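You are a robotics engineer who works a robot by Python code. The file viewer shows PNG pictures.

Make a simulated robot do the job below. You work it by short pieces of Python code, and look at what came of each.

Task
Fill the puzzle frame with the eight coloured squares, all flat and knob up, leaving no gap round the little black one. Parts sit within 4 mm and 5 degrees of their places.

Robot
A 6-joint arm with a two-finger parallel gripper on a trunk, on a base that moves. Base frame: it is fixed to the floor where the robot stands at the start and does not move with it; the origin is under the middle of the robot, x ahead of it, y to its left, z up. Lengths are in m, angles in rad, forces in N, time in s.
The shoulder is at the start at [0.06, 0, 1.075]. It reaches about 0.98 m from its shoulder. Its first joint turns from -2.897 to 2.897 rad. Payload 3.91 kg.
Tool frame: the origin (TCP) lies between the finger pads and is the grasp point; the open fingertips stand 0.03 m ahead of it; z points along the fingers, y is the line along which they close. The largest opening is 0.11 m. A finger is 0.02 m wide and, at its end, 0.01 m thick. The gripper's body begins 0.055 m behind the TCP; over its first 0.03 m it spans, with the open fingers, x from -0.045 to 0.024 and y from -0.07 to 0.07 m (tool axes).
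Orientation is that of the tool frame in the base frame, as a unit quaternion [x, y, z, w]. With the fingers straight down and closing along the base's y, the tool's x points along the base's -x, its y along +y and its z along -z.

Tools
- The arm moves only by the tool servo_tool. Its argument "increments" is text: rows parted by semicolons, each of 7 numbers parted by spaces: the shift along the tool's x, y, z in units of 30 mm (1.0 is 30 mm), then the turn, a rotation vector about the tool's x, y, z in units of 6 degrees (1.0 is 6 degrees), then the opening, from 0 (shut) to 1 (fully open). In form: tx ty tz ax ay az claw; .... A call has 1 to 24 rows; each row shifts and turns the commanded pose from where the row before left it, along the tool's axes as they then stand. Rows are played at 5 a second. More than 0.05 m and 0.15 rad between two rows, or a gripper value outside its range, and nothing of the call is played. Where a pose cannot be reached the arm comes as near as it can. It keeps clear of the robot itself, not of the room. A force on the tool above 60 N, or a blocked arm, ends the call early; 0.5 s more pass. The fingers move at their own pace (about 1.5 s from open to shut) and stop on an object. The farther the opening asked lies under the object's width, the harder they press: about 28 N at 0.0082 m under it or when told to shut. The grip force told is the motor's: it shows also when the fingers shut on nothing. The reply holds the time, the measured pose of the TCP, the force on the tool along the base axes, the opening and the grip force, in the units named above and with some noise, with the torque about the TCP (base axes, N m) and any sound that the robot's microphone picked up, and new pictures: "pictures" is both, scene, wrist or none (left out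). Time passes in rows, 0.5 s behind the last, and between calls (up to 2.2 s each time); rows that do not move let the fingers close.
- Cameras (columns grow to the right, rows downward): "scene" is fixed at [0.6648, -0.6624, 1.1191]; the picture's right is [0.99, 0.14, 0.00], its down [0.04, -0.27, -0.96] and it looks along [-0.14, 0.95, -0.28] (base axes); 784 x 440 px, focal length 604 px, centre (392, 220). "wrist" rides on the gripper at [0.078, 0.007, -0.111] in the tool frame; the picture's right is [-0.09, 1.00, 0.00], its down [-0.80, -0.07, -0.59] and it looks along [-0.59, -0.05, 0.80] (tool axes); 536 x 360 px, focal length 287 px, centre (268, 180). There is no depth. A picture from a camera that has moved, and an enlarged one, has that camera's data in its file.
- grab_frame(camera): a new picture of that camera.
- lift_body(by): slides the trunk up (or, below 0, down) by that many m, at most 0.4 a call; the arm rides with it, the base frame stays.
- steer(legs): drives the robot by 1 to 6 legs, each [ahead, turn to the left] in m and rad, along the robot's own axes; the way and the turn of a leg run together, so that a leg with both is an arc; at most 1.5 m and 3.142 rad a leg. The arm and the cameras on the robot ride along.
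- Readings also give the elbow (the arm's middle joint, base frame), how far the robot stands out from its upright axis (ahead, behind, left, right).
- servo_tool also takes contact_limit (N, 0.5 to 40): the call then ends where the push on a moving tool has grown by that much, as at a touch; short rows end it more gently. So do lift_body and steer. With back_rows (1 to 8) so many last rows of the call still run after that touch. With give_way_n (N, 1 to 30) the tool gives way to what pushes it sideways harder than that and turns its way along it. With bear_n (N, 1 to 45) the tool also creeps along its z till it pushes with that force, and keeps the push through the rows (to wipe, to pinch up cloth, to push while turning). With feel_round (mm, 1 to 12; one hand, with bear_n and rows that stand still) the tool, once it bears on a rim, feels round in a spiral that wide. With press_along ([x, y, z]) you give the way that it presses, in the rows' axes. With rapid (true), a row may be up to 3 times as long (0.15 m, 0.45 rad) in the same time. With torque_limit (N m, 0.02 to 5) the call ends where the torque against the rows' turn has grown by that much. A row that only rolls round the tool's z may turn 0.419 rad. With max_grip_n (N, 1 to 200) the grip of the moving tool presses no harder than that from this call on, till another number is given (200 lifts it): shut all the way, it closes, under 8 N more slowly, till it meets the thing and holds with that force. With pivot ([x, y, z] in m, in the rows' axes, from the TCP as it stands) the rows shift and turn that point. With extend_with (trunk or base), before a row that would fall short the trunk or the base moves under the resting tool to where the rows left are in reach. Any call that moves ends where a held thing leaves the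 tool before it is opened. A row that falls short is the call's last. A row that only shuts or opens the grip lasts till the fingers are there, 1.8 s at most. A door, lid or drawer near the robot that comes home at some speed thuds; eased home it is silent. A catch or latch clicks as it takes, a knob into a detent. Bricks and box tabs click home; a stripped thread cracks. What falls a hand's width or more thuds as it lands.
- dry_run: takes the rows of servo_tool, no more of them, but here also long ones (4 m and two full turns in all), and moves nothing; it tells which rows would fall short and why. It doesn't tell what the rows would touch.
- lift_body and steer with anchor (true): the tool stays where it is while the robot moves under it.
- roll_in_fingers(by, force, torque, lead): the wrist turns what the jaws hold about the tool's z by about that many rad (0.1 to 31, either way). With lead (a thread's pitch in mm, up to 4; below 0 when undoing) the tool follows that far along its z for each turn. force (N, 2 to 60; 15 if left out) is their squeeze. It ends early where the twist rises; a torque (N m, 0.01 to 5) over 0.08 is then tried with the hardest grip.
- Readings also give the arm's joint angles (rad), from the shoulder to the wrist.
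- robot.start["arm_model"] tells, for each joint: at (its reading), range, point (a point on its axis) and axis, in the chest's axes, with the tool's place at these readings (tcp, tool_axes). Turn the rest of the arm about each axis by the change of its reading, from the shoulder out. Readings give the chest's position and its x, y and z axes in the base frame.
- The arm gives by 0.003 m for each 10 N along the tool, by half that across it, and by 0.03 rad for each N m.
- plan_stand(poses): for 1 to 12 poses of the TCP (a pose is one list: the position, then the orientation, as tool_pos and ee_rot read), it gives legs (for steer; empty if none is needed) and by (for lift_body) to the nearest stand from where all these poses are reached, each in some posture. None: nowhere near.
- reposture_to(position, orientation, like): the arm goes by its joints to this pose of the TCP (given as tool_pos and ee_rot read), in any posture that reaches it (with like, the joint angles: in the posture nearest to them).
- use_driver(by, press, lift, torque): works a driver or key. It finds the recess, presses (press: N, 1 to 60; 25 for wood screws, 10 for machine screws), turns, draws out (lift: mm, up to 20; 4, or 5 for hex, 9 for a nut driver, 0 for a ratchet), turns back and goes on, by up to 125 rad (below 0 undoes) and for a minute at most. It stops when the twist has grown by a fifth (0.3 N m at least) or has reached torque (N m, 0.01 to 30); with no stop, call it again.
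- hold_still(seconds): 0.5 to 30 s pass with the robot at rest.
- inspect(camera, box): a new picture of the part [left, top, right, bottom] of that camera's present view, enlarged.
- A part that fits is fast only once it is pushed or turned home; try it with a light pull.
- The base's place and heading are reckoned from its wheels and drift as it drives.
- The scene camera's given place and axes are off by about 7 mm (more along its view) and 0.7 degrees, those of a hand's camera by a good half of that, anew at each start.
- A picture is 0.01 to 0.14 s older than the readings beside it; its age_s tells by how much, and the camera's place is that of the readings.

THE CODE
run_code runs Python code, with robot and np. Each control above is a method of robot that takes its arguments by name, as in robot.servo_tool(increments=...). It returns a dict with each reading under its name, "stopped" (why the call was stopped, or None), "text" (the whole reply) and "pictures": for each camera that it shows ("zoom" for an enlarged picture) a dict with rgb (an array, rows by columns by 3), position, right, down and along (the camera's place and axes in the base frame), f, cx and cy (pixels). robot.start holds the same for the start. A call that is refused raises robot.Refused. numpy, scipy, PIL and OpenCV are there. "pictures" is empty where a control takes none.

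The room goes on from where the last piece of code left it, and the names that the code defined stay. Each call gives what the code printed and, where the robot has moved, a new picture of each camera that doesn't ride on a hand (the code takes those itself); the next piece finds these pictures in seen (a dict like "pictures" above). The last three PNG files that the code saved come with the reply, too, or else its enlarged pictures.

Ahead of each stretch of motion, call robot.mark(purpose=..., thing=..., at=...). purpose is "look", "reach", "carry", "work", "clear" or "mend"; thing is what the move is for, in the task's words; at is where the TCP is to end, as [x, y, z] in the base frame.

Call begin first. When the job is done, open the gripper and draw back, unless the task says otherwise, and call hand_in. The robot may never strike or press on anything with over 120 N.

Request:
begin()

```text
The code runs in /workdir/runs/start0.
clock: 0.0
tool_pos: [0.3687, -0.2195, 1.084]
ee_rot: [-0.001, 1.0, 0.0, 0.0]
ft_force: [-0.1, -0.7, 0.9]
torque: [0.02, -0.03, -0.02]
finger_gap: 0.1101
gripper_force: 0.1
joint angles: [0.616, 0.045, 0.0, 2.145, 0.0, 0.951, -0.616]
elbow: [0.1053, -0.0297, 1.472]
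trunk travel left (down, up): [-0.5, 0.11]
robot x, y, heading: [0.0004, 0.0002, 0.003]
stands out: [0.428, 0.26, 0.263, 0.289]
chest position: [-0.0004, -0.0004, 1.0745]
chest axes: [[1.0, 0.0001, 0.0], [-0.0001, 1.0, 0.0], [0.0, 0.0, 1.0]]
at 0 s; pictures: scene
```

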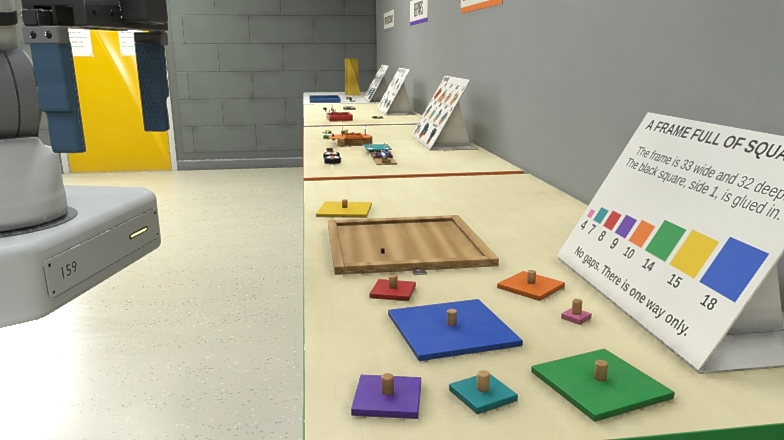

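```python
print(robot.start.keys())
print(robot.start['arm_model'])
from PIL import Image
def save(p,name):
    Image.fromarray(p['rgb']).save(name)
def info(p):
    return {k:v for k,v in p.items() if k!='rgb'}
print(info(robot.start['pictures']['scene']))
r=robot.inspect(camera='scene',box=[300,190,520,300]); z1=r['pictures']['zoom']; print(info(z1), z1['rgb'].shape)
r=robot.inspect(camera='scene',box=[540,100,784,380]); z2=r['pictures']['zoom']
r=robot.grab_frame(camera='wrist'); w0=r['pictures']['wrist']; print(info(w0))
save(z1,'a.png');save(z2,'b.png');save(w0,'c.png')
```

```text
dict_keys(['stopped', 'text', 'clock', 'tool_pos', 'ee_rot', 'ft_force', 'torque', 'finger_gap', 'gripper_force', 'joint angles', 'elbow', 'trunk travel left (down, up)', 'robot x, y, heading', 'stands out', 'chest position', 'chest axes', 'pictures', 'arm_model'])
{'at': [0.6161, 0.04538, 0.0, 2.14553, -0.00017, 0.95068, -0.6161], 'range': [[-2.86234, 2.86234], [-1.46608, 2.05949], [0.0, 0.0], [0.03491, 2.56563], [-2.86234, 2.86234], [-2.00713, 2.00713], [-3.00197, 3.00197]], 'point': [[0.06, 0.0, -0.1598], [0.06, 0.0, 0.0002], [0.0644, -0.0032, 0.12], [0.1056, -0.0323, 0.398], [0.2022, -0.1007, 0.36], [0.3693, -0.219, 0.2138], [0.3693, -0.219, 0.1438]], 'axis': [[0.0, 0.0, -1.0], [0.5778, 0.8162, 0.0], [0.0, 0.0, 0.0], [0.5778, 0.8162, 0.0], [0.6642, -0.4702, -0.5811], [0.5778, 0.8162, -0.0001], [0.0, -0.0001, -1.0]], 'slides': [False, False, False, False, False, False, False], 'tcp': [0.3693, -0.219, 0.0088], 'tool_axes': [[-1.0, 0.0, 0.0], [0.0, 1.0, -0.0001], [0.0, -0.0001, -1.0]]}
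{'position': array([ 0.6648, -0.6624,  1.1191]), 'right': array([0.9898, 0.1423, 0.    ]), 'down': array([ 0.0393, -0.2735, -0.9611]), 'along': array([-0.1367,  0.9513, -0.2763]), 'f': 604.4, 'cx': 392.0, 'cy': 220.0, 'age_s': 0.113}
{'position': array([ 0.6648, -0.6624,  1.1191]), 'right': array([0.9898, 0.1423, 0.    ]), 'down': array([ 0.0393, -0.2735, -0.9611]), 'along': array([-0.1367,  0.9513, -0.2763]), 'f': 2154.0, 'cx': 327.9, 'cy': 130.9, 'age_s': 0.113} (440, 784, 3)
{'position': array([ 0.2901, -0.2127,  1.1945]), 'right': array([ 8.650e-02,  9.962e-01, -5.000e-04]), 'down': array([ 0.8011, -0.0692,  0.5944]), 'along': array([ 0.5921, -0.0518, -0.8041]), 'f': 287.4, 'cx': 268.0, 'cy': 180.0, 'age_s': 0.042}
at 0 s; pictures: a.png, b.png, c.png
```

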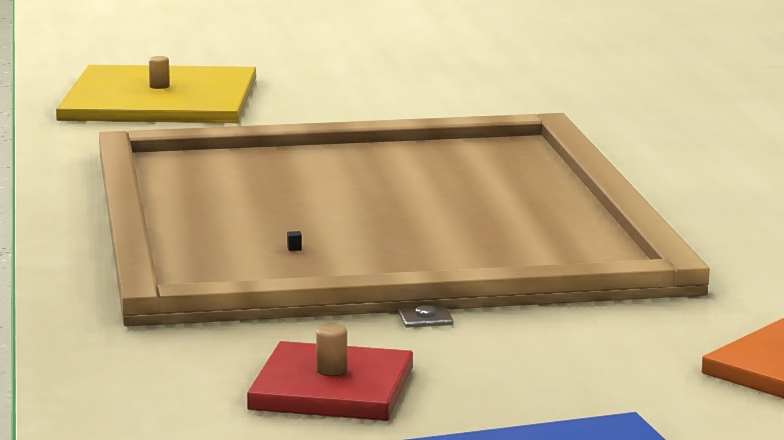

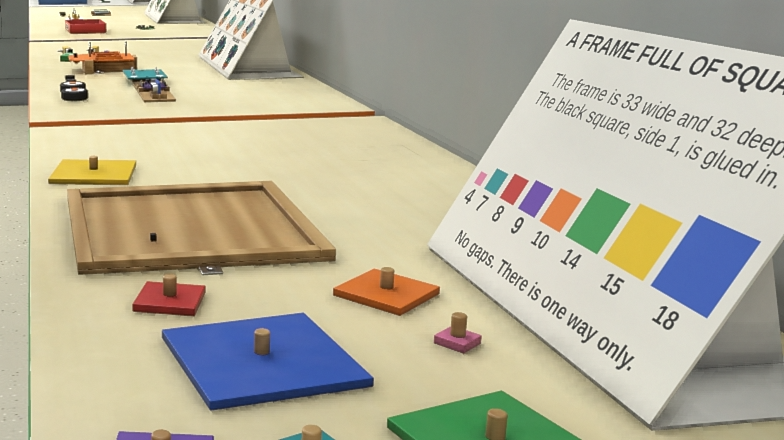

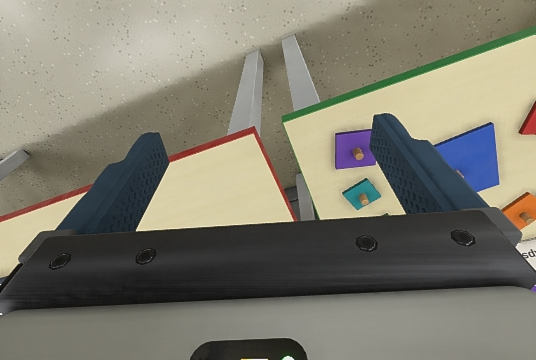

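```python
s0=robot.start['pictures']['scene']
r=robot.inspect(camera='scene',box=[340,340,540,430]); z3=r['pictures']['zoom']; print(info(z3))
r=robot.inspect(camera='scene',box=[360,260,620,380]); z4=r['pictures']['zoom']; print(info(z4))
r=robot.inspect(camera='wrist',box=[320,90,536,235]); z5=r['pictures']['zoom']; print(info(z5))
save(z3,'a.png');save(z4,'b.png');save(z5,'c.png')
```

```text
{'position': array([ 0.6648, -0.6624,  1.1191]), 'right': array([0.9898, 0.1423, 0.    ]), 'down': array([ 0.0393, -0.2735, -0.9611]), 'along': array([-0.1367,  0.9513, -0.2763]), 'f': 2369.4, 'cx': 203.8, 'cy': -422.4, 'age_s': 0.113}
{'position': array([ 0.6648, -0.6624,  1.1191]), 'right': array([0.9898, 0.1423, 0.    ]), 'down': array([ 0.0393, -0.2735, -0.9611]), 'along': array([-0.1367,  0.9513, -0.2763]), 'f': 1822.6, 'cx': 96.5, 'cy': -81.5, 'age_s': 0.113}
{'position': array([ 0.2901, -0.2127,  1.1945]), 'right': array([ 8.650e-02,  9.962e-01, -5.000e-04]), 'down': array([ 0.8011, -0.0692,  0.5944]), 'along': array([ 0.5921, -0.0518, -0.8041]), 'f': 713.2, 'cx': -129.0, 'cy': 223.4, 'age_s': 0.042}
at 0 s; pictures: a.png, b.png, c.png
```

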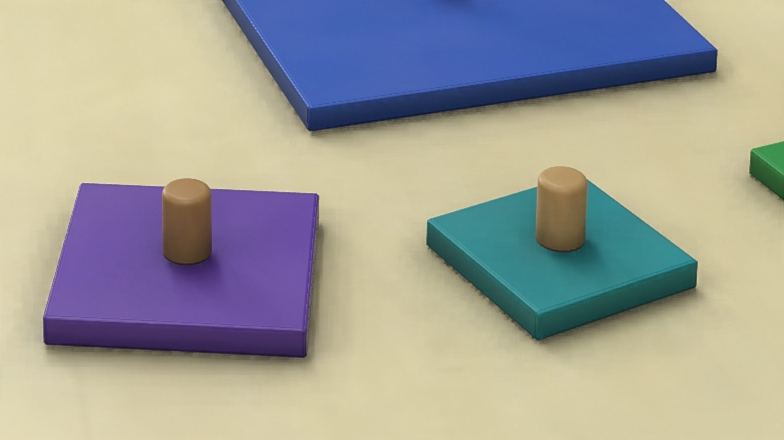

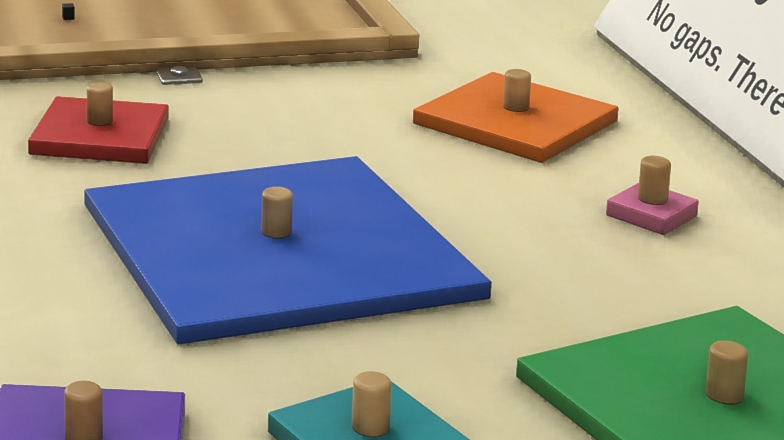

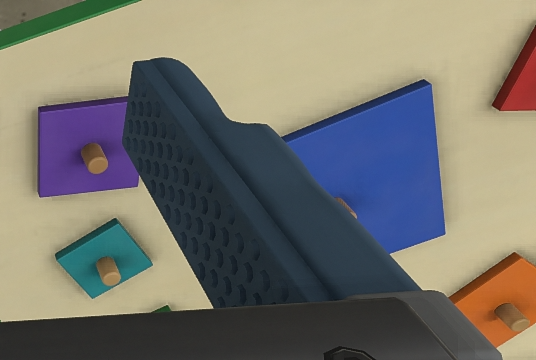

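```python
def ray(p,u,v):
    d=np.array(p['along'])+np.array(p['right'])*(u-p['cx'])/p['f']+np.array(p['down'])*(v-p['cy'])/p['f']
    return np.array(p['position']),d/np.linalg.norm(d)
def onz(p,u,v,z):
    o,d=ray(p,u,v); return o+d*(z-o[2])/d[2]
def proj(p,X):
    X=np.asarray(X,float)-p['position']; a=X@p['along']
    return np.stack([p['cx']+p['f']*(X@p['right'])/a,p['cy']+p['f']*(X@p['down'])/a],-1)
def tri(obs):
    A=np.zeros((3,3));b=np.zeros(3)
    for p,u,v in obs:
        o,d=ray(p,u,v);M=np.eye(3)-np.outer(d,d);A+=M;b+=M@o
    X=np.linalg.solve(A,b)
    return X,[round(1000*np.linalg.norm(np.cross(X-ray(p,u,v)[0],ray(p,u,v)[1])),1) for p,u,v in obs]
np.set_printoptions(precision=4,suppress=True,linewidth=150)
print('purple knob',tri([(z3,187,187),(z5,97,165)]))
print('teal knob',tri([(z3,562,175),(z5,110,278)]))
print('orange knob',tri([(z4,517,74),(z5,520,324)]))
print('purple c',tri([(z3,44,316),(z5,39,113)]),tri([(z3,306,331),(z5,40,197)]))
print('blue c',tri([(z4,85,190),(z5,431,84)]),tri([(z4,358,157),(z5,445,234)]))
for z in [0.80,0.82,0.84,0.86]:
    P=[onz(z4,*q,z) for q in [(85,190),(358,157),(491,282),(178,328)]]
    print(z,[round(np.linalg.norm(P[i]-P[(i+1)%4]),4) for i in range(4)])
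```

```text
purple knob (array([ 0.5726, -0.0748,  0.7661]), [np.float64(4.0), np.float64(4.0)])
teal knob (array([ 0.6782, -0.0549,  0.7675]), [np.float64(3.3), np.float64(3.3)])
orange knob (array([0.7594, 0.2932, 0.7629]), [np.float64(0.1), np.float64(0.1)])
purple c (array([ 0.5386, -0.1133,  0.7463]), [np.float64(4.3), np.float64(4.3)]) (array([ 0.6104, -0.1092,  0.7461]), [np.float64(3.6), np.float64(3.6)])
blue c (array([0.5403, 0.156 , 0.7402]), [np.float64(1.8), np.float64(1.8)]) (array([0.6742, 0.2141, 0.7419]), [np.float64(0.7), np.float64(0.7)])
0.8 [np.float64(0.1235), np.float64(0.1211), np.float64(0.1236), np.float64(0.1218)]
0.82 [np.float64(0.1158), np.float64(0.1135), np.float64(0.1159), np.float64(0.1142)]
0.84 [np.float64(0.108), np.float64(0.1059), np.float64(0.1081), np.float64(0.1065)]
0.86 [np.float64(0.1003), np.float64(0.0983), np.float64(0.1004), np.float64(0.0989)]
at 0 s; pictures: none, as the robot has not moved
```

```python
r=robot.inspect(camera='scene',box=[310,190,440,280]); z6=r['pictures']['zoom']; print(info(z6))
r=robot.inspect(camera='scene',box=[400,200,530,280]); z7=r['pictures']['zoom']; print(info(z7))
r=robot.inspect(camera='scene',box=[510,290,700,430]); z8=r['pictures']['zoom']; print(info(z8))
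save(z6,'a.png');save(z7,'b.png');save(z8,'c.png')
```

```text
{'position': array([ 0.6648, -0.6624,  1.1191]), 'right': array([0.9898, 0.1423, 0.    ]), 'down': array([ 0.0393, -0.2735, -0.9611]), 'along': array([-0.1367,  0.9513, -0.2763]), 'f': 2955.1, 'cx': 475.1, 'cy': 146.7, 'age_s': 0.113}
{'position': array([ 0.6648, -0.6624,  1.1191]), 'right': array([0.9898, 0.1423, 0.    ]), 'down': array([ 0.0393, -0.2735, -0.9611]), 'along': array([-0.1367,  0.9513, -0.2763]), 'f': 3324.4, 'cx': -9.5, 'cy': 110.0, 'age_s': 0.113}
{'position': array([ 0.6648, -0.6624,  1.1191]), 'right': array([0.9898, 0.1423, 0.    ]), 'down': array([ 0.0393, -0.2735, -0.9611]), 'along': array([-0.1367,  0.9513, -0.2763]), 'f': 1899.7, 'cx': -277.4, 'cy': -220.0, 'age_s': 0.113}
at 0 s; pictures: a.png, b.png, c.png
```

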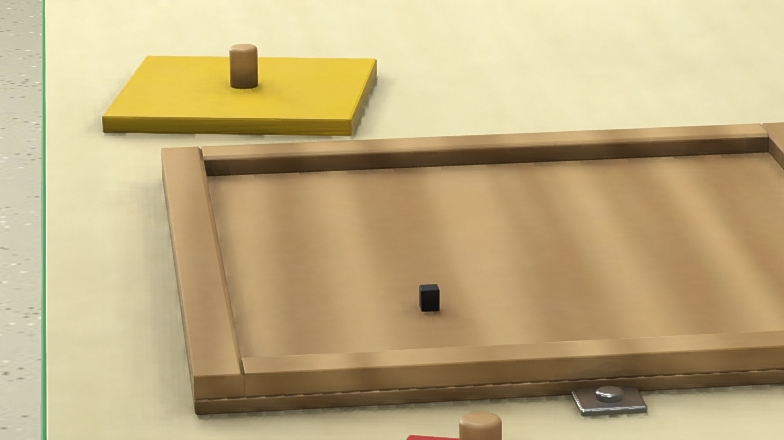

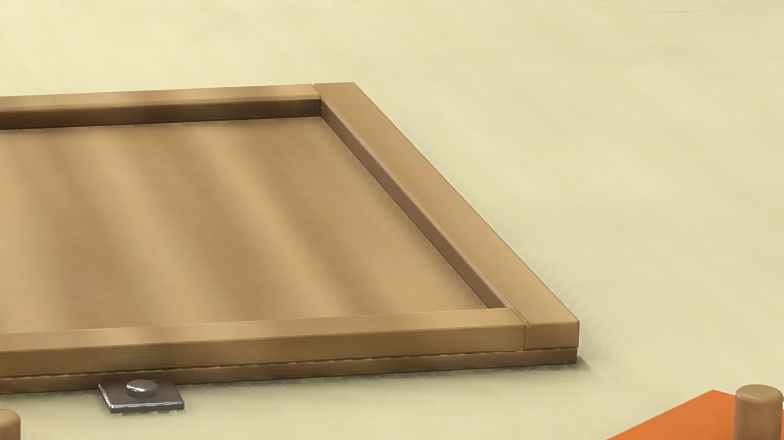

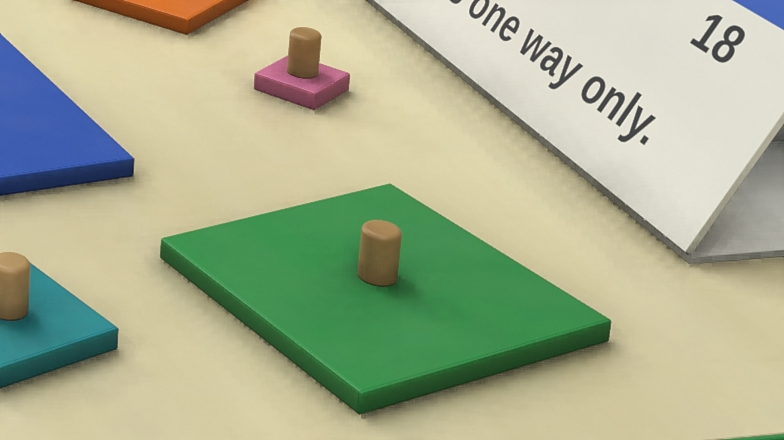

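```python
ZT=0.743
cs={'blue':(z4,[(85,190),(358,157),(491,282),(178,328)],18),
'purple':(z3,[(80,184),(319,194),(306,331),(44,316)],9),
'teal':(z3,[(427,221),(590,181),(697,262),(539,313)],7),
'red':(z4,[(56,97),(169,104),(148,149),(29,141)],8),
'orange':(z4,[(414,110),(494,72),(619,107),(543,147)],10),
'pink':(z8,[(255,74),(291,58),(350,74),(315,93)],4),
'green':(z8,[(161,240),(390,184),(611,321),(361,393)],14),
'yellow':(z6,[(147,56),(377,59),(352,120),(103,117)],15)}
def sqfit(P):
    P=np.array(P)[:,:2];c=P.mean(0);q=(P-c)@[1,1j]
    a=np.angle((q**4).sum())/4-np.pi/4
    a=(a+np.pi/4)%(np.pi/2)-np.pi/4
    return c,np.degrees(a)
est={}
for k,(p,q,n) in cs.items():
    P=[onz(p,*x,ZT) for x in q]
    s=np.array([np.linalg.norm(P[i]-P[(i+1)%4]) for i in range(4)])
    est[k]=sqfit(P)
    print(k,est[k],s,s.mean()/n)
for z in [0.747,0.751,0.755]:
    O=[onz(z6,162,149,z),onz(z7,354,83,z),onz(z7,579,321,z),onz(z6,194,377,z)]
    I=[onz(z6,205,160,z),onz(z7,320,98,z),onz(z7,505,308,z),onz(z6,241,358,z)]
    print(z,np.array(O),[np.linalg.norm(O[i]-O[(i+1)%4]).round(4) for i in range(4)])
    print(np.array(I),[np.linalg.norm(I[i]-I[(i+1)%4]).round(4) for i in range(4)], sqfit(I))
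    print('black',onz(z6,429,287,z-0.002))
print('table edge',onz(s0,304,440,0.735),onz(s0,304,180,0.735))
print('card',onz(s0,558,258,0.735),onz(s0,700,371,0.735))
```

```text
blue (array([0.6377, 0.1179]), np.float64(24.378037170617734)) [0.1456 0.1427 0.1457 0.1436] 0.008022160879937769
purple (array([ 0.5743, -0.0661]), np.float64(2.9267621718763777)) [0.0726 0.0713 0.0723 0.07  ] 0.007949446720260647
teal (array([ 0.6815, -0.0451]), np.float64(35.43591120427097)) [0.0565 0.0505 0.055  0.0543] 0.007720941022407444
red (array([0.5373, 0.2406]), np.float64(-2.4987136337055564)) [0.0634 0.0638 0.063  0.0636] 0.007930021327035538
orange (array([0.7605, 0.2929]), np.float64(-35.003687662175324)) [0.0807 0.0787 0.0779 0.0776] 0.007872866044294194
pink (array([0.8165, 0.1797]), np.float64(-36.85000673820668)) [0.0283 0.0286 0.0303 0.0299] 0.00731396149916154
green (array([ 0.8175, -0.0016]), np.float64(31.684966770620736)) [0.1138 0.112  0.1132 0.111 ] 0.008036108283331749
yellow (array([0.3507, 0.7226]), np.float64(4.761671139873328)) [0.119  0.1174 0.1192 0.1183] 0.007896616045870102
0.747 [[0.3404 0.5947 0.747 ]
 [0.6249 0.6806 0.747 ]
 [0.71   0.3957 0.747 ]
 [0.4235 0.3086 0.747 ]] [np.float64(0.2972), np.float64(0.2974), np.float64(0.2995), np.float64(0.298)]
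[[0.3638 0.5801 0.747 ]
 [0.612  0.6556 0.747 ]
 [0.6858 0.4053 0.747 ]
 [0.4358 0.3303 0.747 ]] [np.float64(0.2594), np.float64(0.261), np.float64(0.261), np.float64(0.26)] (array([0.5244, 0.4928]), np.float64(16.53266656097412))
black [0.4902 0.4254 0.745 ]
0.751 [[0.3439 0.5812 0.751 ]
 [0.6253 0.6662 0.751 ]
 [0.7096 0.3843 0.751 ]
 [0.426  0.2981 0.751 ]] [np.float64(0.294), np.float64(0.2942), np.float64(0.2963), np.float64(0.2948)]
[[0.3671 0.5668 0.751 ]
 [0.6125 0.6414 0.751 ]
 [0.6856 0.3938 0.751 ]
 [0.4383 0.3196 0.751 ]] [np.float64(0.2566), np.float64(0.2582), np.float64(0.2582), np.float64(0.2572)] (array([0.5259, 0.4804]), np.float64(16.53266656097412))
black [0.492  0.4138 0.749 ]
0.755 [[0.3474 0.5677 0.755 ]
 [0.6258 0.6518 0.755 ]
 [0.7091 0.3729 0.755 ]
 [0.4286 0.2877 0.755 ]] [np.float64(0.2908), np.float64(0.291), np.float64(0.2931), np.float64(0.2916)]
[[0.3703 0.5534 0.755 ]
 [0.6131 0.6273 0.755 ]
 [0.6854 0.3823 0.755 ]
 [0.4408 0.309  0.755 ]] [np.float64(0.2538), np.float64(0.2554), np.float64(0.2554), np.float64(0.2544)] (array([0.5274, 0.468 ]), np.float64(16.53266656097412))
black [0.4939 0.4021 0.753 ]
table edge [ 0.5013 -0.1526  0.735 ] [0.153  1.0508 0.735 ]
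card [0.8218 0.4477 0.735 ] [0.9456 0.0483 0.735 ]
at 0 s; pictures: none, as the robot has not moved
```

```python
import time
from scipy.spatial.transform import Rotation as Rot
def Rdown(yaw):
    return Rot.from_euler('z',yaw).as_matrix()@np.diag([-1.,1,-1])
def quat(yaw): return list(Rot.from_matrix(Rdown(yaw)).as_quat())
poses=[[*map(float,est[k][0]),0.777,*map(float,quat(0.29))] for k in est]+[[0.575,0.58,0.85,*map(float,quat(0.29))],[0.82,0.18,0.86,*map(float,quat(0.29))],[0.35,0.72,0.86,*map(float,quat(0.29))]]
r=robot.plan_stand(poses=poses); print(r['text'])
r=robot.inspect(camera='scene',box=[0,0,260,340]); save(r['pictures']['zoom'],'a.png')
r=robot.inspect(camera='wrist',box=[150,0,536,230]); save(r['pictures']['zoom'],'b.png')
```

```text
legs: [[0.0, 0.785], [0.2121, 0.0], [0.0, -0.785]]
by: 0.0
at 0 s; pictures: scene, a.png, b.png
```

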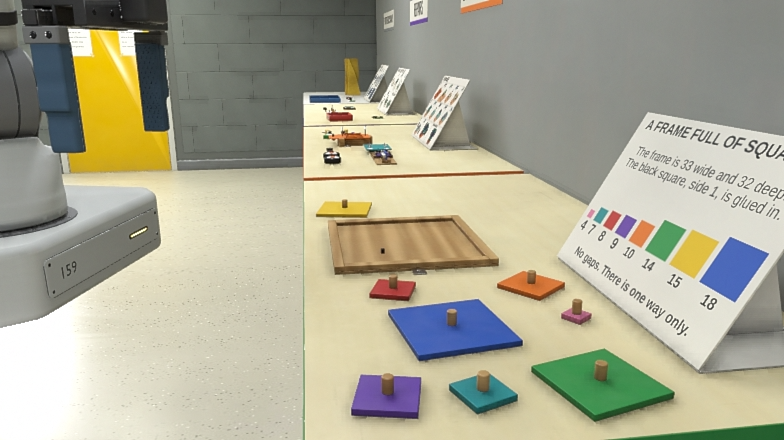

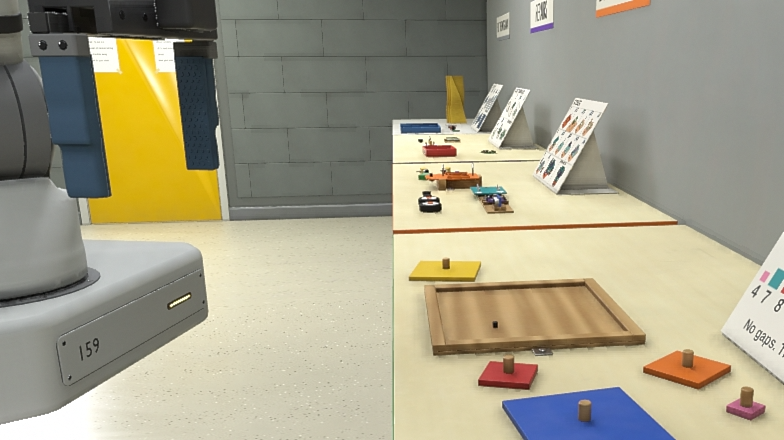

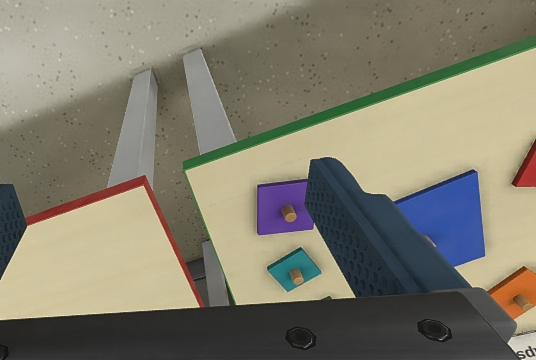

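```python
robot.mark(purpose='reach',thing='yellow square',at=[0.562,0.048,1.084])
r=robot.steer(legs=[[0.14,0.56]]); print(r['text'])
last=r
g=robot.grab_frame(camera='wrist'); w1=g['pictures']['wrist']; print(info(w1)); print(g['text'])
save(w1,'a.png')
```

```text
clock: 2.5
tool_pos: [0.5641, 0.034, 1.0834]
ee_rot: [-0.275, 0.961, 0.001, 0.0]
ft_force: [-0.2, -0.9, 0.1]
torque: [0.0, 0.03, 0.01]
finger_gap: 0.1101
gripper_force: 0.0
joint angles: [0.616, 0.045, 0.0, 2.147, 0.0, 0.949, -0.616]
elbow: [0.2432, 0.0527, 1.4743]
trunk travel left (down, up): [-0.5, 0.11]
robot x, y, heading: [0.1365, 0.0261, 0.559]
stands out: [0.428, 0.26, 0.263, 0.289]
chest position: [0.1336, 0.0263, 1.0755]
chest axes: [[0.8492, 0.5281, -0.0003], [-0.5281, 0.8492, 0.0], [0.0003, 0.0001, 1.0]]
{'position': array([ 0.4923, -0.0011,  1.1952]), 'right': array([-0.4514,  0.8923, -0.0012]), 'down': array([0.717 , 0.3636, 0.5948]), 'along': array([ 0.5312,  0.2677, -0.8039]), 'f': 287.4, 'cx': 268.0, 'cy': 180.0, 'age_s': 0.047}
taken
at 3 s; pictures: scene, a.png
```

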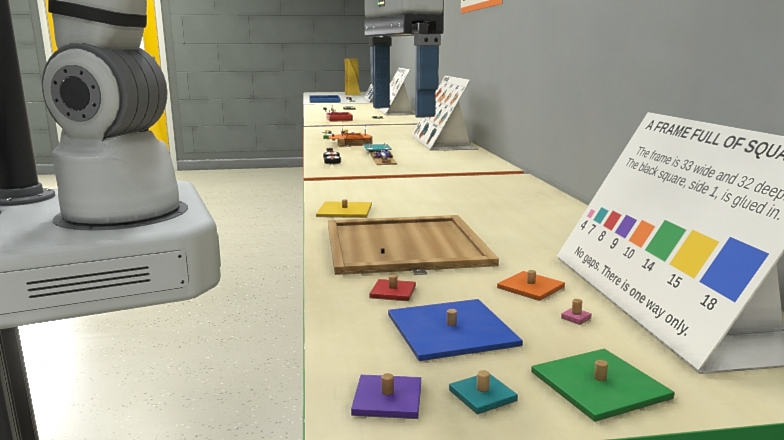

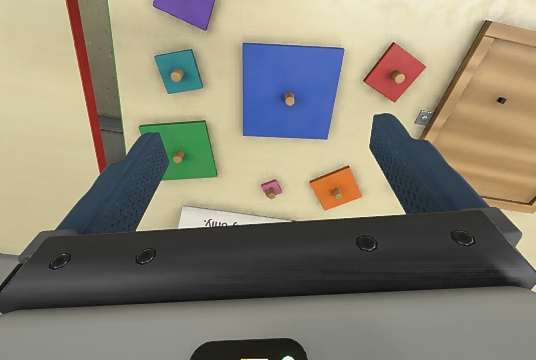

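```python
import cv2,pickle
def snap(n=4,rows=None,cam='wrist'):
    W,H=(536,360) if cam=='wrist' else (784,440)
    if rows is None: rows=int(np.ceil(n*0.72)) if cam=='wrist' else n
    big=np.zeros((H*rows,W*n,3),np.uint8); ps=[]
    for j in range(rows):
        for i in range(n):
            p=robot.inspect(camera=cam,box=[i*W/n,j*H/n,(i+1)*W/n,(j+1)*H/n])['pictures']['zoom']
            assert p['rgb'].shape[:2]==(H,W)
            big[j*H:(j+1)*H,i*W:(i+1)*W]=p['rgb']; ps.append(p)
            assert abs(p['cx']+i*W-W/2*n)<0.2 and abs(p['cy']+j*H-H/2*n)<0.2,(p['cx'],p['cy'],i,j)
    out={k:np.mean([p[k] for p in ps],0) for k in ['position','right','down','along']}
    out.update(rgb=big,f=ps[0]['f'],cx=W/2*n,cy=H/2*n,n=n,sd=np.std([p['position'] for p in ps],0))
    return out
t=time.time()
V1=snap(); print(info(V1),time.time()-t)
save(V1,'a.png')
print(robot.grab_frame(camera='wrist').keys())
```

```text
{'position': array([ 0.4923, -0.0011,  1.1952]), 'right': array([-0.4514,  0.8923, -0.0012]), 'down': array([0.717 , 0.3636, 0.5948]), 'along': array([ 0.5312,  0.2677, -0.8039]), 'f': 1149.7, 'cx': 1072.0, 'cy': 720.0, 'n': 4, 'sd': array([0., 0., 0.])} 5.644507169723511
dict_keys(['stopped', 'text', 'taken', 'pictures'])
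at 3 s; pictures: none, as the robot has not moved
```

View /workdir/runs/start0/a.png

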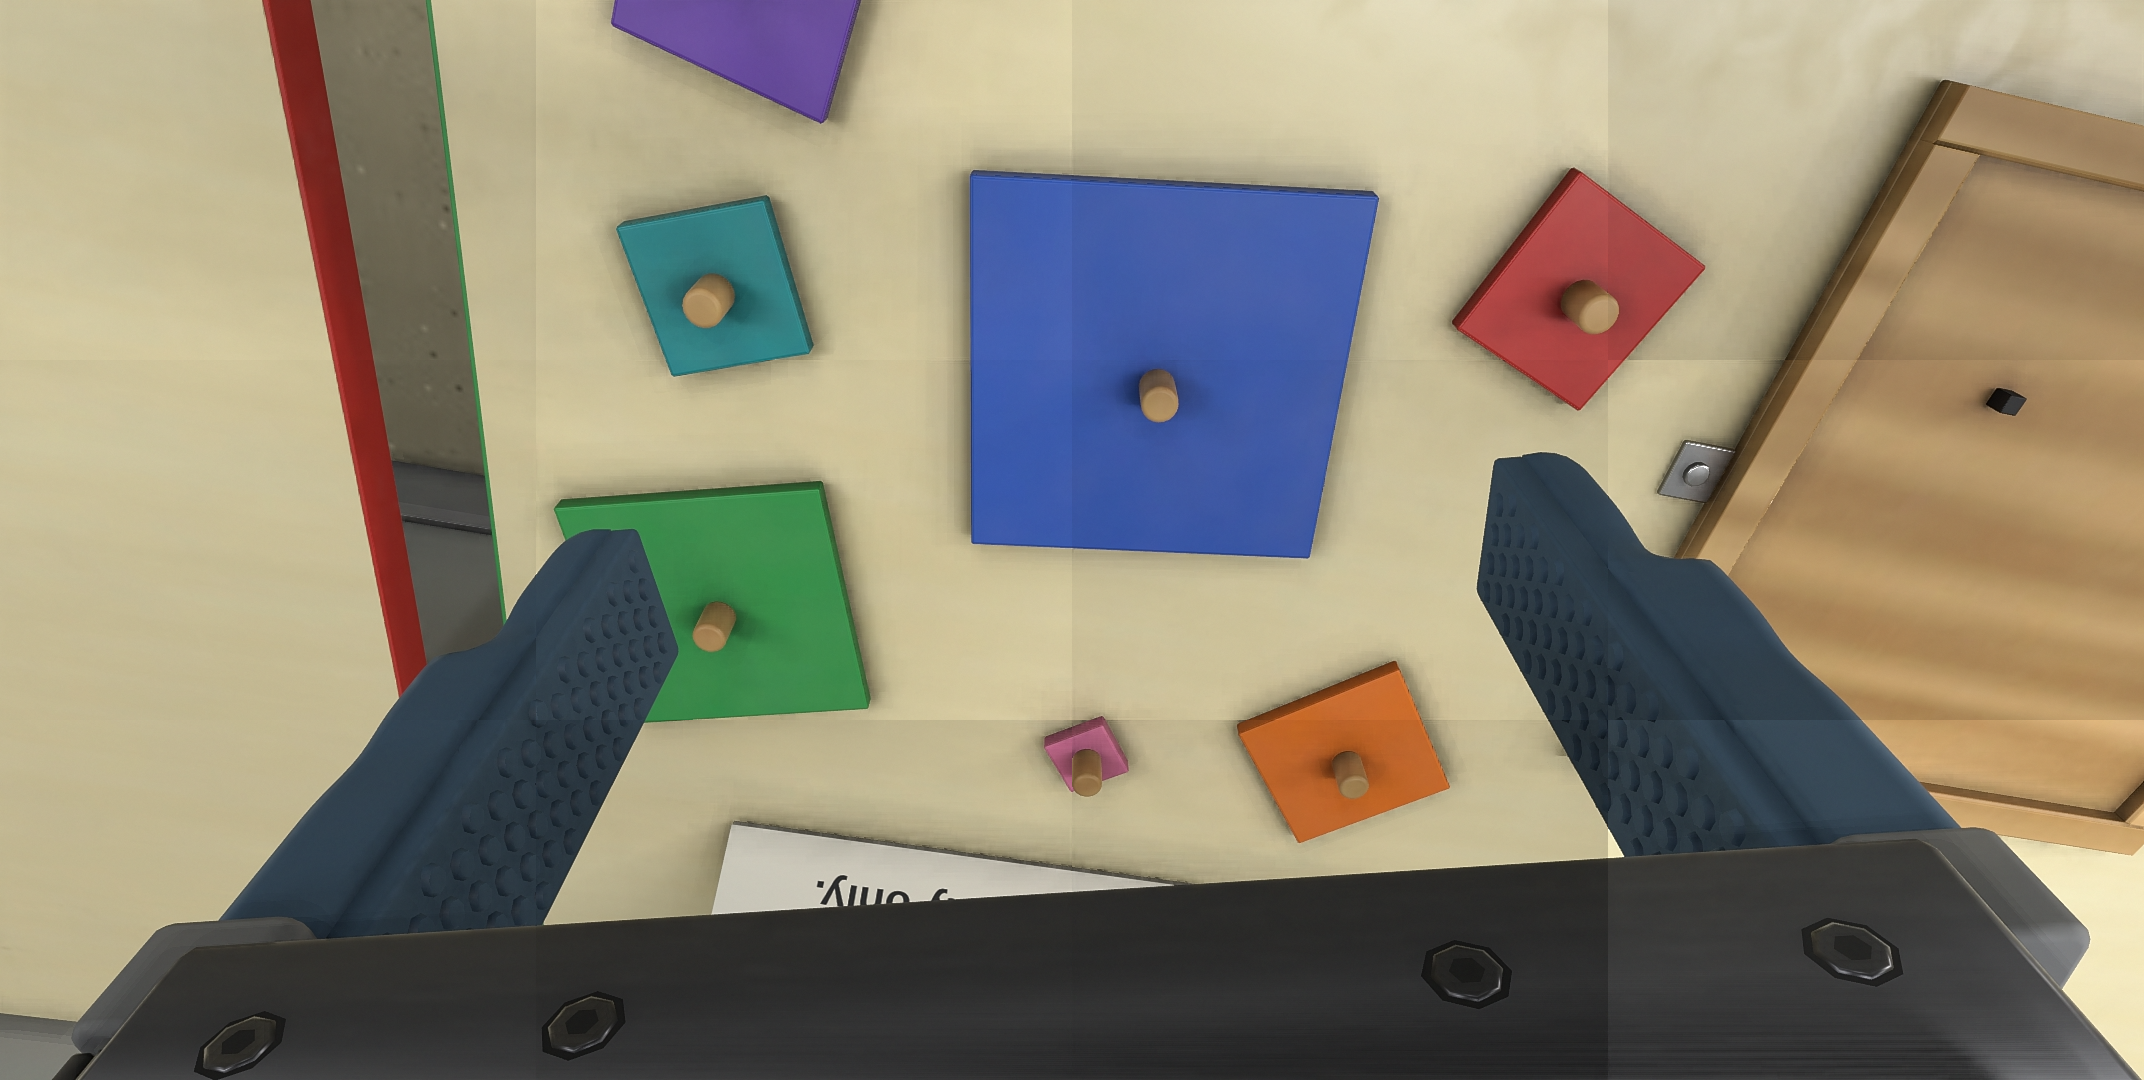

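```python
from scipy.ndimage import map_coordinates
from scipy.optimize import least_squares
N={'blue':18,'yellow':15,'green':14,'orange':10,'purple':9,'red':8,'teal':7,'pink':4}
HUE={'blue':225,'yellow':50,'green':131,'orange':22,'purple':268,'red':358,'teal':185,'pink':332}
def cmask(V,k):
    if 'hsv' not in V: V['hsv']=cv2.cvtColor(V['rgb'],cv2.COLOR_RGB2HSV_FULL)
    h=V['hsv'][...,0]*(360/256.);s=V['hsv'][...,1]/255.;v=V['hsv'][...,2]/255.
    dh=np.abs((h-HUE[k]+180)%360-180)
    tol={'orange':7,'yellow':8,'blue':9,'red':11,'pink':13}.get(k,16); smin={'orange':0.68,'yellow':0.62,'pink':0.33}.get(k,0.42)
    return (dh<tol)&(s>smin)&(v>0.12)
for k,uv in dict(blue=(1050,300),green=(780,600),orange=(1300,760),purple=(760,30),red=(1580,230),teal=(700,240),pink=(1110,755),finger=(560,620),finger2=(600,700),knob=(1160,400),wood=(2000,550),rim=(1850,350),table=(900,400)).items():
    c=V1['rgb'][uv[1],uv[0]]; print(k,c,cv2.cvtColor(c[None,None],cv2.COLOR_RGB2HSV_FULL)[0,0]*[360/256,1/255,1/255])
crop=V1['rgb'][150:430,1430:1730]; Image.fromarray(cv2.resize(crop,None,fx=3,fy=3,interpolation=cv2.INTER_CUBIC)).save('a.png')
p=robot.inspect(camera='wrist',box=[446,10,536,70])['pictures']['zoom']; save(p,'b.png')
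```

```text
blue [ 69  97 175] [223.5938   0.6039   0.6863]
green [ 55 138  72] [132.1875   0.6      0.5412]
orange [187  99  45] [22.5     0.7608  0.7333]
purple [102  77 150] [260.1562   0.4863   0.5882]
red [174  78  76] [1.4062 0.5647 0.6824]
teal [ 51 122 125] [182.8125   0.5922   0.4902]
pink [164  93 116] [340.3125   0.4314   0.6431]
finger [51 67 80] [206.7188   0.3608   0.3137]
finger2 [50 64 74] [205.3125   0.3255   0.2902]
knob [167 136  94] [35.1562  0.4353  0.6549]
wood [163 126  85] [30.9375  0.4784  0.6392]
rim [168 140 101] [35.1562  0.4     0.6588]
table [205 194 156] [46.4062  0.2392  0.8039]
at 3 s; pictures: a.png, b.png
```

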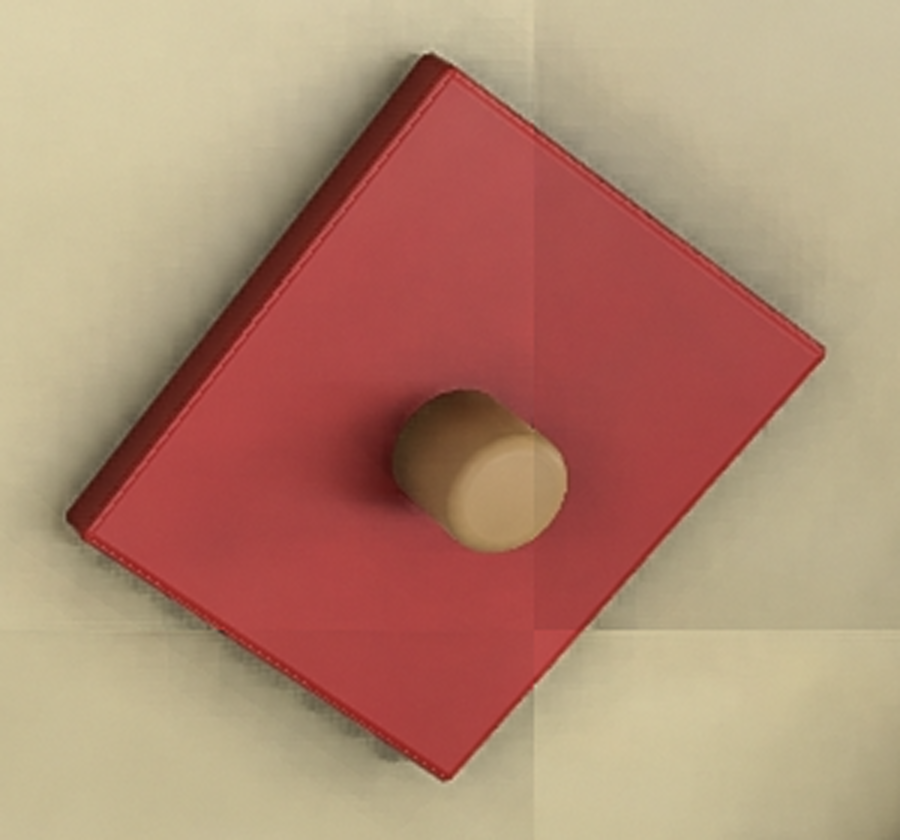

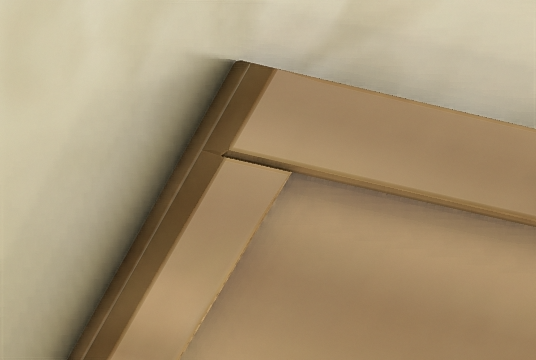

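```python
HUE.update(purple=262,red=0,pink=337,teal=183)
def R2(a): return np.array([[np.cos(a),-np.sin(a)],[np.sin(a),np.cos(a)]])
def rays(p,uv):
    uv=np.asarray(uv,float).reshape(-1,2)
    d=p['along']+np.outer((uv[:,0]-p['cx'])/p['f'],p['right'])+np.outer((uv[:,1]-p['cy'])/p['f'],p['down'])
    return d/np.linalg.norm(d,axis=1)[:,None]
def samp(img,uv):
    uv=np.asarray(uv,np.float32)
    return cv2.remap(img,(uv[...,0]-0.5),(uv[...,1]-0.5),cv2.INTER_LINEAR,borderMode=cv2.BORDER_REPLICATE)
BEV=0.0007
def side_line(pose,s,i,zt,th,campos):
    # rounded edge that makes the outline of side i: point, direction, outward normal
    a=pose[2]+i*np.pi/2; n=np.array([np.cos(a),np.sin(a),0]); t=np.array([-n[1],n[0],0])
    c=np.array([pose[0],pose[1],0.])
    facing=(campos-c)@n>s/2
    P=c+n*(s/2-BEV); P[2]=zt-th+BEV if facing else zt-BEV
    return P,t,n,facing
def gripmask(V):
    if 'gm' not in V:
        if 'hsv' not in V: V['hsv']=cv2.cvtColor(V['rgb'],cv2.COLOR_RGB2HSV_FULL)
        h=V['hsv'][...,0]*(360/256.);s=V['hsv'][...,1]/255.;v=V['hsv'][...,2]/255.
        m=((np.abs(h-207)<9)&(v<0.5)&(s>0.2)).astype(np.uint8)
        m=cv2.morphologyEx(m,cv2.MORPH_OPEN,np.ones((7,7),np.uint8))
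        n=V['n'];H,W=m.shape; vv,uu=np.mgrid[:H,:W]
        m|=(vv/n>(947-(uu*4/n-190)*0.0615)/4-1).astype(np.uint8)
        V['gm']=cv2.dilate(m,np.ones((15,15),np.uint8))>0
    return V['gm']
def find_edges(V,cam,k,pose,s,zt,th,rng=25,m=24):
    M=cmask(V,k).astype(np.float32); M=cv2.GaussianBlur(M,(0,0),0.8); G=gripmask(V); H,W=M.shape
    if 'f32' not in V: V['f32']=V['rgb'].astype(np.float32)
    out=[]
    for i in range(4):
        P,t,n,fc=side_line(pose,s,i,zt,th,cam['position'])
        for l in np.linspace(-1,1,m)*(s/2-0.003):
            X=P+t*l; u0=proj(cam,X); tt=proj(cam,X+t*1e-3)-u0; tt/=np.linalg.norm(tt); nn=np.array([tt[1],-tt[0]])
            if nn@(proj(cam,X+n*1e-3)-u0)<0: nn=-nn
            d=np.arange(-rng-8,rng+8,0.25); uv=u0+d[:,None]*nn
            pr=samp(M,uv[None])[0]>0.5
            ins=(uv[:,0]>2)&(uv[:,0]<W-2)&(uv[:,1]>2)&(uv[:,1]<H-2)
            idx=[j for j in np.where(pr[:-1]&~pr[1:])[0] if 24<j<len(d)-25 and pr[j-20:j].mean()>0.8 and pr[j+1:j+21].mean()<0.1 and ins[j-20:j+21].all()]
            if not idx: continue
            j=min(idx,key=lambda j:abs(d[j]))
            q=uv[j]
            if G[int(q[1]),int(q[0])]: continue
            col=np.mean([samp(V['f32'],(uv+tt*o)[None])[0] for o in (-2,-1,0,1,2)],0)
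            for it in range(2):
                ci=col[j-10:j-6].mean(0);co=col[j+7:j+11].mean(0)
                al=(col[j-8:j+9]-co)@(ci-co)/((ci-co)@(ci-co)+1e-6)
                de=d[j-8]-0.125+np.clip(al,0,1).sum()*0.25
                j=int(np.clip(round((de-d[0])/0.25),12,len(d)-13))
            out.append((i,*(u0+de*nn)))
    return np.array(out).reshape(-1,3)
def edge_res(cam,E,pose,s,zt,th):
    res=np.zeros(len(E)); D=rays(cam,E[:,1:]); o=cam['position']
    for i in range(4):
        w=E[:,0]==i
        if not w.any(): continue
        P,t,n,fc=side_line(pose,s,i,zt,th,o)
        m=np.cross(D[w],t); m/=np.linalg.norm(m,axis=1)[:,None]; m*=np.sign(m@n)[:,None]
        res[w]=(m@(o-P)-BEV)/np.einsum('ij,j->i',D[w],P-o).clip(0.05)*cam['f']
    return res
def blob_pose(V,cam,k,zt):
    M=cv2.morphologyEx(cmask(V,k).astype(np.uint8),cv2.MORPH_OPEN,np.ones((5,5),np.uint8))
    cn=max(cv2.findContours(M,cv2.RETR_EXTERNAL,cv2.CHAIN_APPROX_NONE)[0],key=cv2.contourArea)[:,0]+0.5
    D=rays(cam,cn);X=cam['position']+D*((zt-0.002-cam['position'][2])/D[:,2])[:,None]
    (x,y),(w,h),a=cv2.minAreaRect((X[:,:2]*1000).astype(np.float32))
    return np.array([x/1000,y/1000,np.radians((a+45)%90-45)]),(w,h)
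for k in ['blue','green','orange','red','teal','pink']:
    pose,wh=blob_pose(V1,V1,k,0.743); s=N[k]*0.008-0.001
    for it in range(2):
        E=find_edges(V1,V1,k,pose,s,0.743,0.008)
        f=least_squares(lambda x:edge_res(V1,E,x[:3],x[3],0.743,0.008),[*pose,s],loss='soft_l1',f_scale=0.3,x_scale=[1,1,10,1])
        pose,s=f.x[:3],f.x[3]
    print(k,pose[:2],np.degrees(pose[2]).round(2),round(s*1000,2),len(E),[np.round(np.mean(f.fun[E[:,0]==i]),2) for i in range(4)],f.fun.std().round(2),est[k])
```

```text
blue [0.6275 0.1049] 24.06 149.35 96 [np.float64(-1.7), np.float64(0.52), np.float64(-0.53), np.float64(0.46)] 0.91 (array([0.6377, 0.1179]), np.float64(24.378037170617734))
green [ 0.8104 -0.0216] 31.18 116.73 73 [np.float64(0.04), np.float64(-0.54), np.float64(0.03), np.float64(-0.29)] 0.82 (array([ 0.8175, -0.0016]), np.float64(31.684966770620736))
orange [0.7519 0.284 ] -35.45 82.78 96 [np.float64(-0.28), np.float64(0.53), np.float64(-0.25), np.float64(0.37)] 0.39 (array([0.7605, 0.2929]), np.float64(-35.003687662175324))
red [0.5228 0.2326] -3.72 66.15 96 [np.float64(-0.21), np.float64(0.25), np.float64(-0.2), np.float64(0.21)] 0.23 (array([0.5373, 0.2406]), np.float64(-2.4987136337055564))
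teal [ 0.6713 -0.0639] 36.24 56.93 96 [np.float64(-0.87), np.float64(0.71), np.float64(-0.66), np.float64(1.5)] 0.98 (array([ 0.6815, -0.0451]), np.float64(35.43591120427097))
pink [0.8097 0.1665] -39.08 32.06 85 [np.float64(-0.06), np.float64(-4.57), np.float64(-0.42), np.float64(0.11)] 4.26 (array([0.8165, 0.1797]), np.float64(-36.85000673820668))
at 3 s; pictures: none, as the robot has not moved
```

```python
CMD=dict(p=np.array([0.5641,0.0340,1.0836]),R=Rdown(0.5575),g=1.0)
def yaw_of(R): return np.arctan2(-R[1,0],-R[0,0])
def rows_to(path):
    p,R=CMD['p'].copy(),CMD['R'].copy(); rows=[]
    for P,Rn,g in path:
        dt=R.T@(P-p)/0.03; dr=Rot.from_matrix(R.T@Rn).as_rotvec()/np.radians(6)
        rows.append(' '.join('%.5f'%x for x in [*dt,*dr,g])); p,R=np.array(P),Rn
    return '; '.join(rows)
def plan(wps,yaw=None,gap=None,step=0.042,Rt=None,nmin=2,turn=(0,1),ease=True):
    # smooth path through way points (corners rounded), eased at both ends
    pts=[CMD['p']]+[np.array(w,float) for w in wps]
    for it in range(4):
        if len(pts)<3: break
        q=[pts[0]]
        for a,b,c in zip(pts[:-2],pts[1:-1],pts[2:]):
            ra=min(0.3*np.linalg.norm(a-b),0.03); rc=min(0.3*np.linalg.norm(c-b),0.03)
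            q+=[b+(a-b)/(np.linalg.norm(a-b)+1e-9)*ra,b+(c-b)/(np.linalg.norm(c-b)+1e-9)*rc]
        pts=q+[pts[-1]]
    pts=np.array(pts); L=np.r_[0,np.cumsum(np.linalg.norm(np.diff(pts,axis=0),axis=1))]
    R0=CMD['R']; R1=Rt if Rt is not None else (R0 if yaw is None else Rdown(yaw)); rv=Rot.from_matrix(R0.T@R1).as_rotvec()
    g1=CMD['g'] if gap is None else gap/0.11
    for n in range(nmin,40):
        w=np.ones(n)
        if ease and n>=3: w[0]=w[-1]=0.4
        if ease and n>=6: w[0]=w[-1]=0.3; w[1]=w[-2]=0.7
        s=np.cumsum(w)/w.sum(); sr=np.clip((s-turn[0])/(turn[1]-turn[0]),0,1)
        if np.diff(np.r_[0,s]).max()*L[-1]<=step and np.diff(np.r_[0,sr]).max()*np.linalg.norm(rv)<=0.135: break
    return [(np.array([np.interp(x*L[-1],L,pts[:,j]) for j in range(3)]) if L[-1]>0 else pts[0],R0@Rot.from_rotvec(rv*y).as_matrix(),g1) for x,y in zip(s,sr)]
LOG=[]
def play(path,**kw):
    global last
    assert len(path)<=24,len(path)
    r=robot.servo_tool(increments=rows_to(path),**kw); last=r; LOG.append(r)
    CMD['p'],CMD['R'],CMD['g']=np.array(path[-1][0]),path[-1][1],path[-1][2]
    Rm=Rot.from_quat(r['ee_rot']).as_matrix()
    print('rows',len(path),'t',r['clock'],'stopped',r['stopped'],'pos',r['tool_pos'],'err mm',((np.array(r['tool_pos'])-CMD['p'])*1000).round(1),'rot err deg',np.degrees(Rot.from_matrix(Rm@CMD['R'].T).as_rotvec()).round(2),'F',r['ft_force'],'T',r['torque'],'gap',r['finger_gap'],'grip',r['gripper_force'])
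    extra=[l for l in r['text'].split('\n') if not l.startswith(('clock','tool_pos','ee_rot','ft_force','torque','finger_gap','gripper_force','joint angles','elbow','trunk travel','robot x','stands out','chest'))]
    if extra: print('   ',extra)
    return r
FY=np.radians(16.0)
W=[0.425,0.46,1.0]
path=plan([W],yaw=FY,gap=0.036)
print(robot.dry_run(increments=rows_to(path))['text'])
robot.mark(purpose='reach',thing='yellow square',at=[0.335,0.72,0.78])
r=play(path)
V2=snap(); save(V2,'a.png'); print(info(V2))
```

```text
every row is in reach
rows 13 t 5.7 stopped None pos [0.424, 0.462, 1.0006] err mm [-1.   2.   0.6] rot err deg [-0.21 -0.15 -0.26] F [-0.2, 0.5, 0.5] T [0.0, 0.01, 0.0] gap 0.0361 grip 0.0
    ["joints allow a turn about the tool's z of: [2.269, -3.665]"]
{'position': array([0.3461, 0.4459, 1.1115]), 'right': array([-0.1865,  0.9824, -0.0029]), 'down': array([0.7907, 0.1518, 0.5931]), 'along': array([ 0.5831,  0.1083, -0.8051]), 'f': 1149.7, 'cx': 1072.0, 'cy': 720.0, 'n': 4, 'sd': array([0., 0., 0.])}
at 6 s; pictures: scene
```

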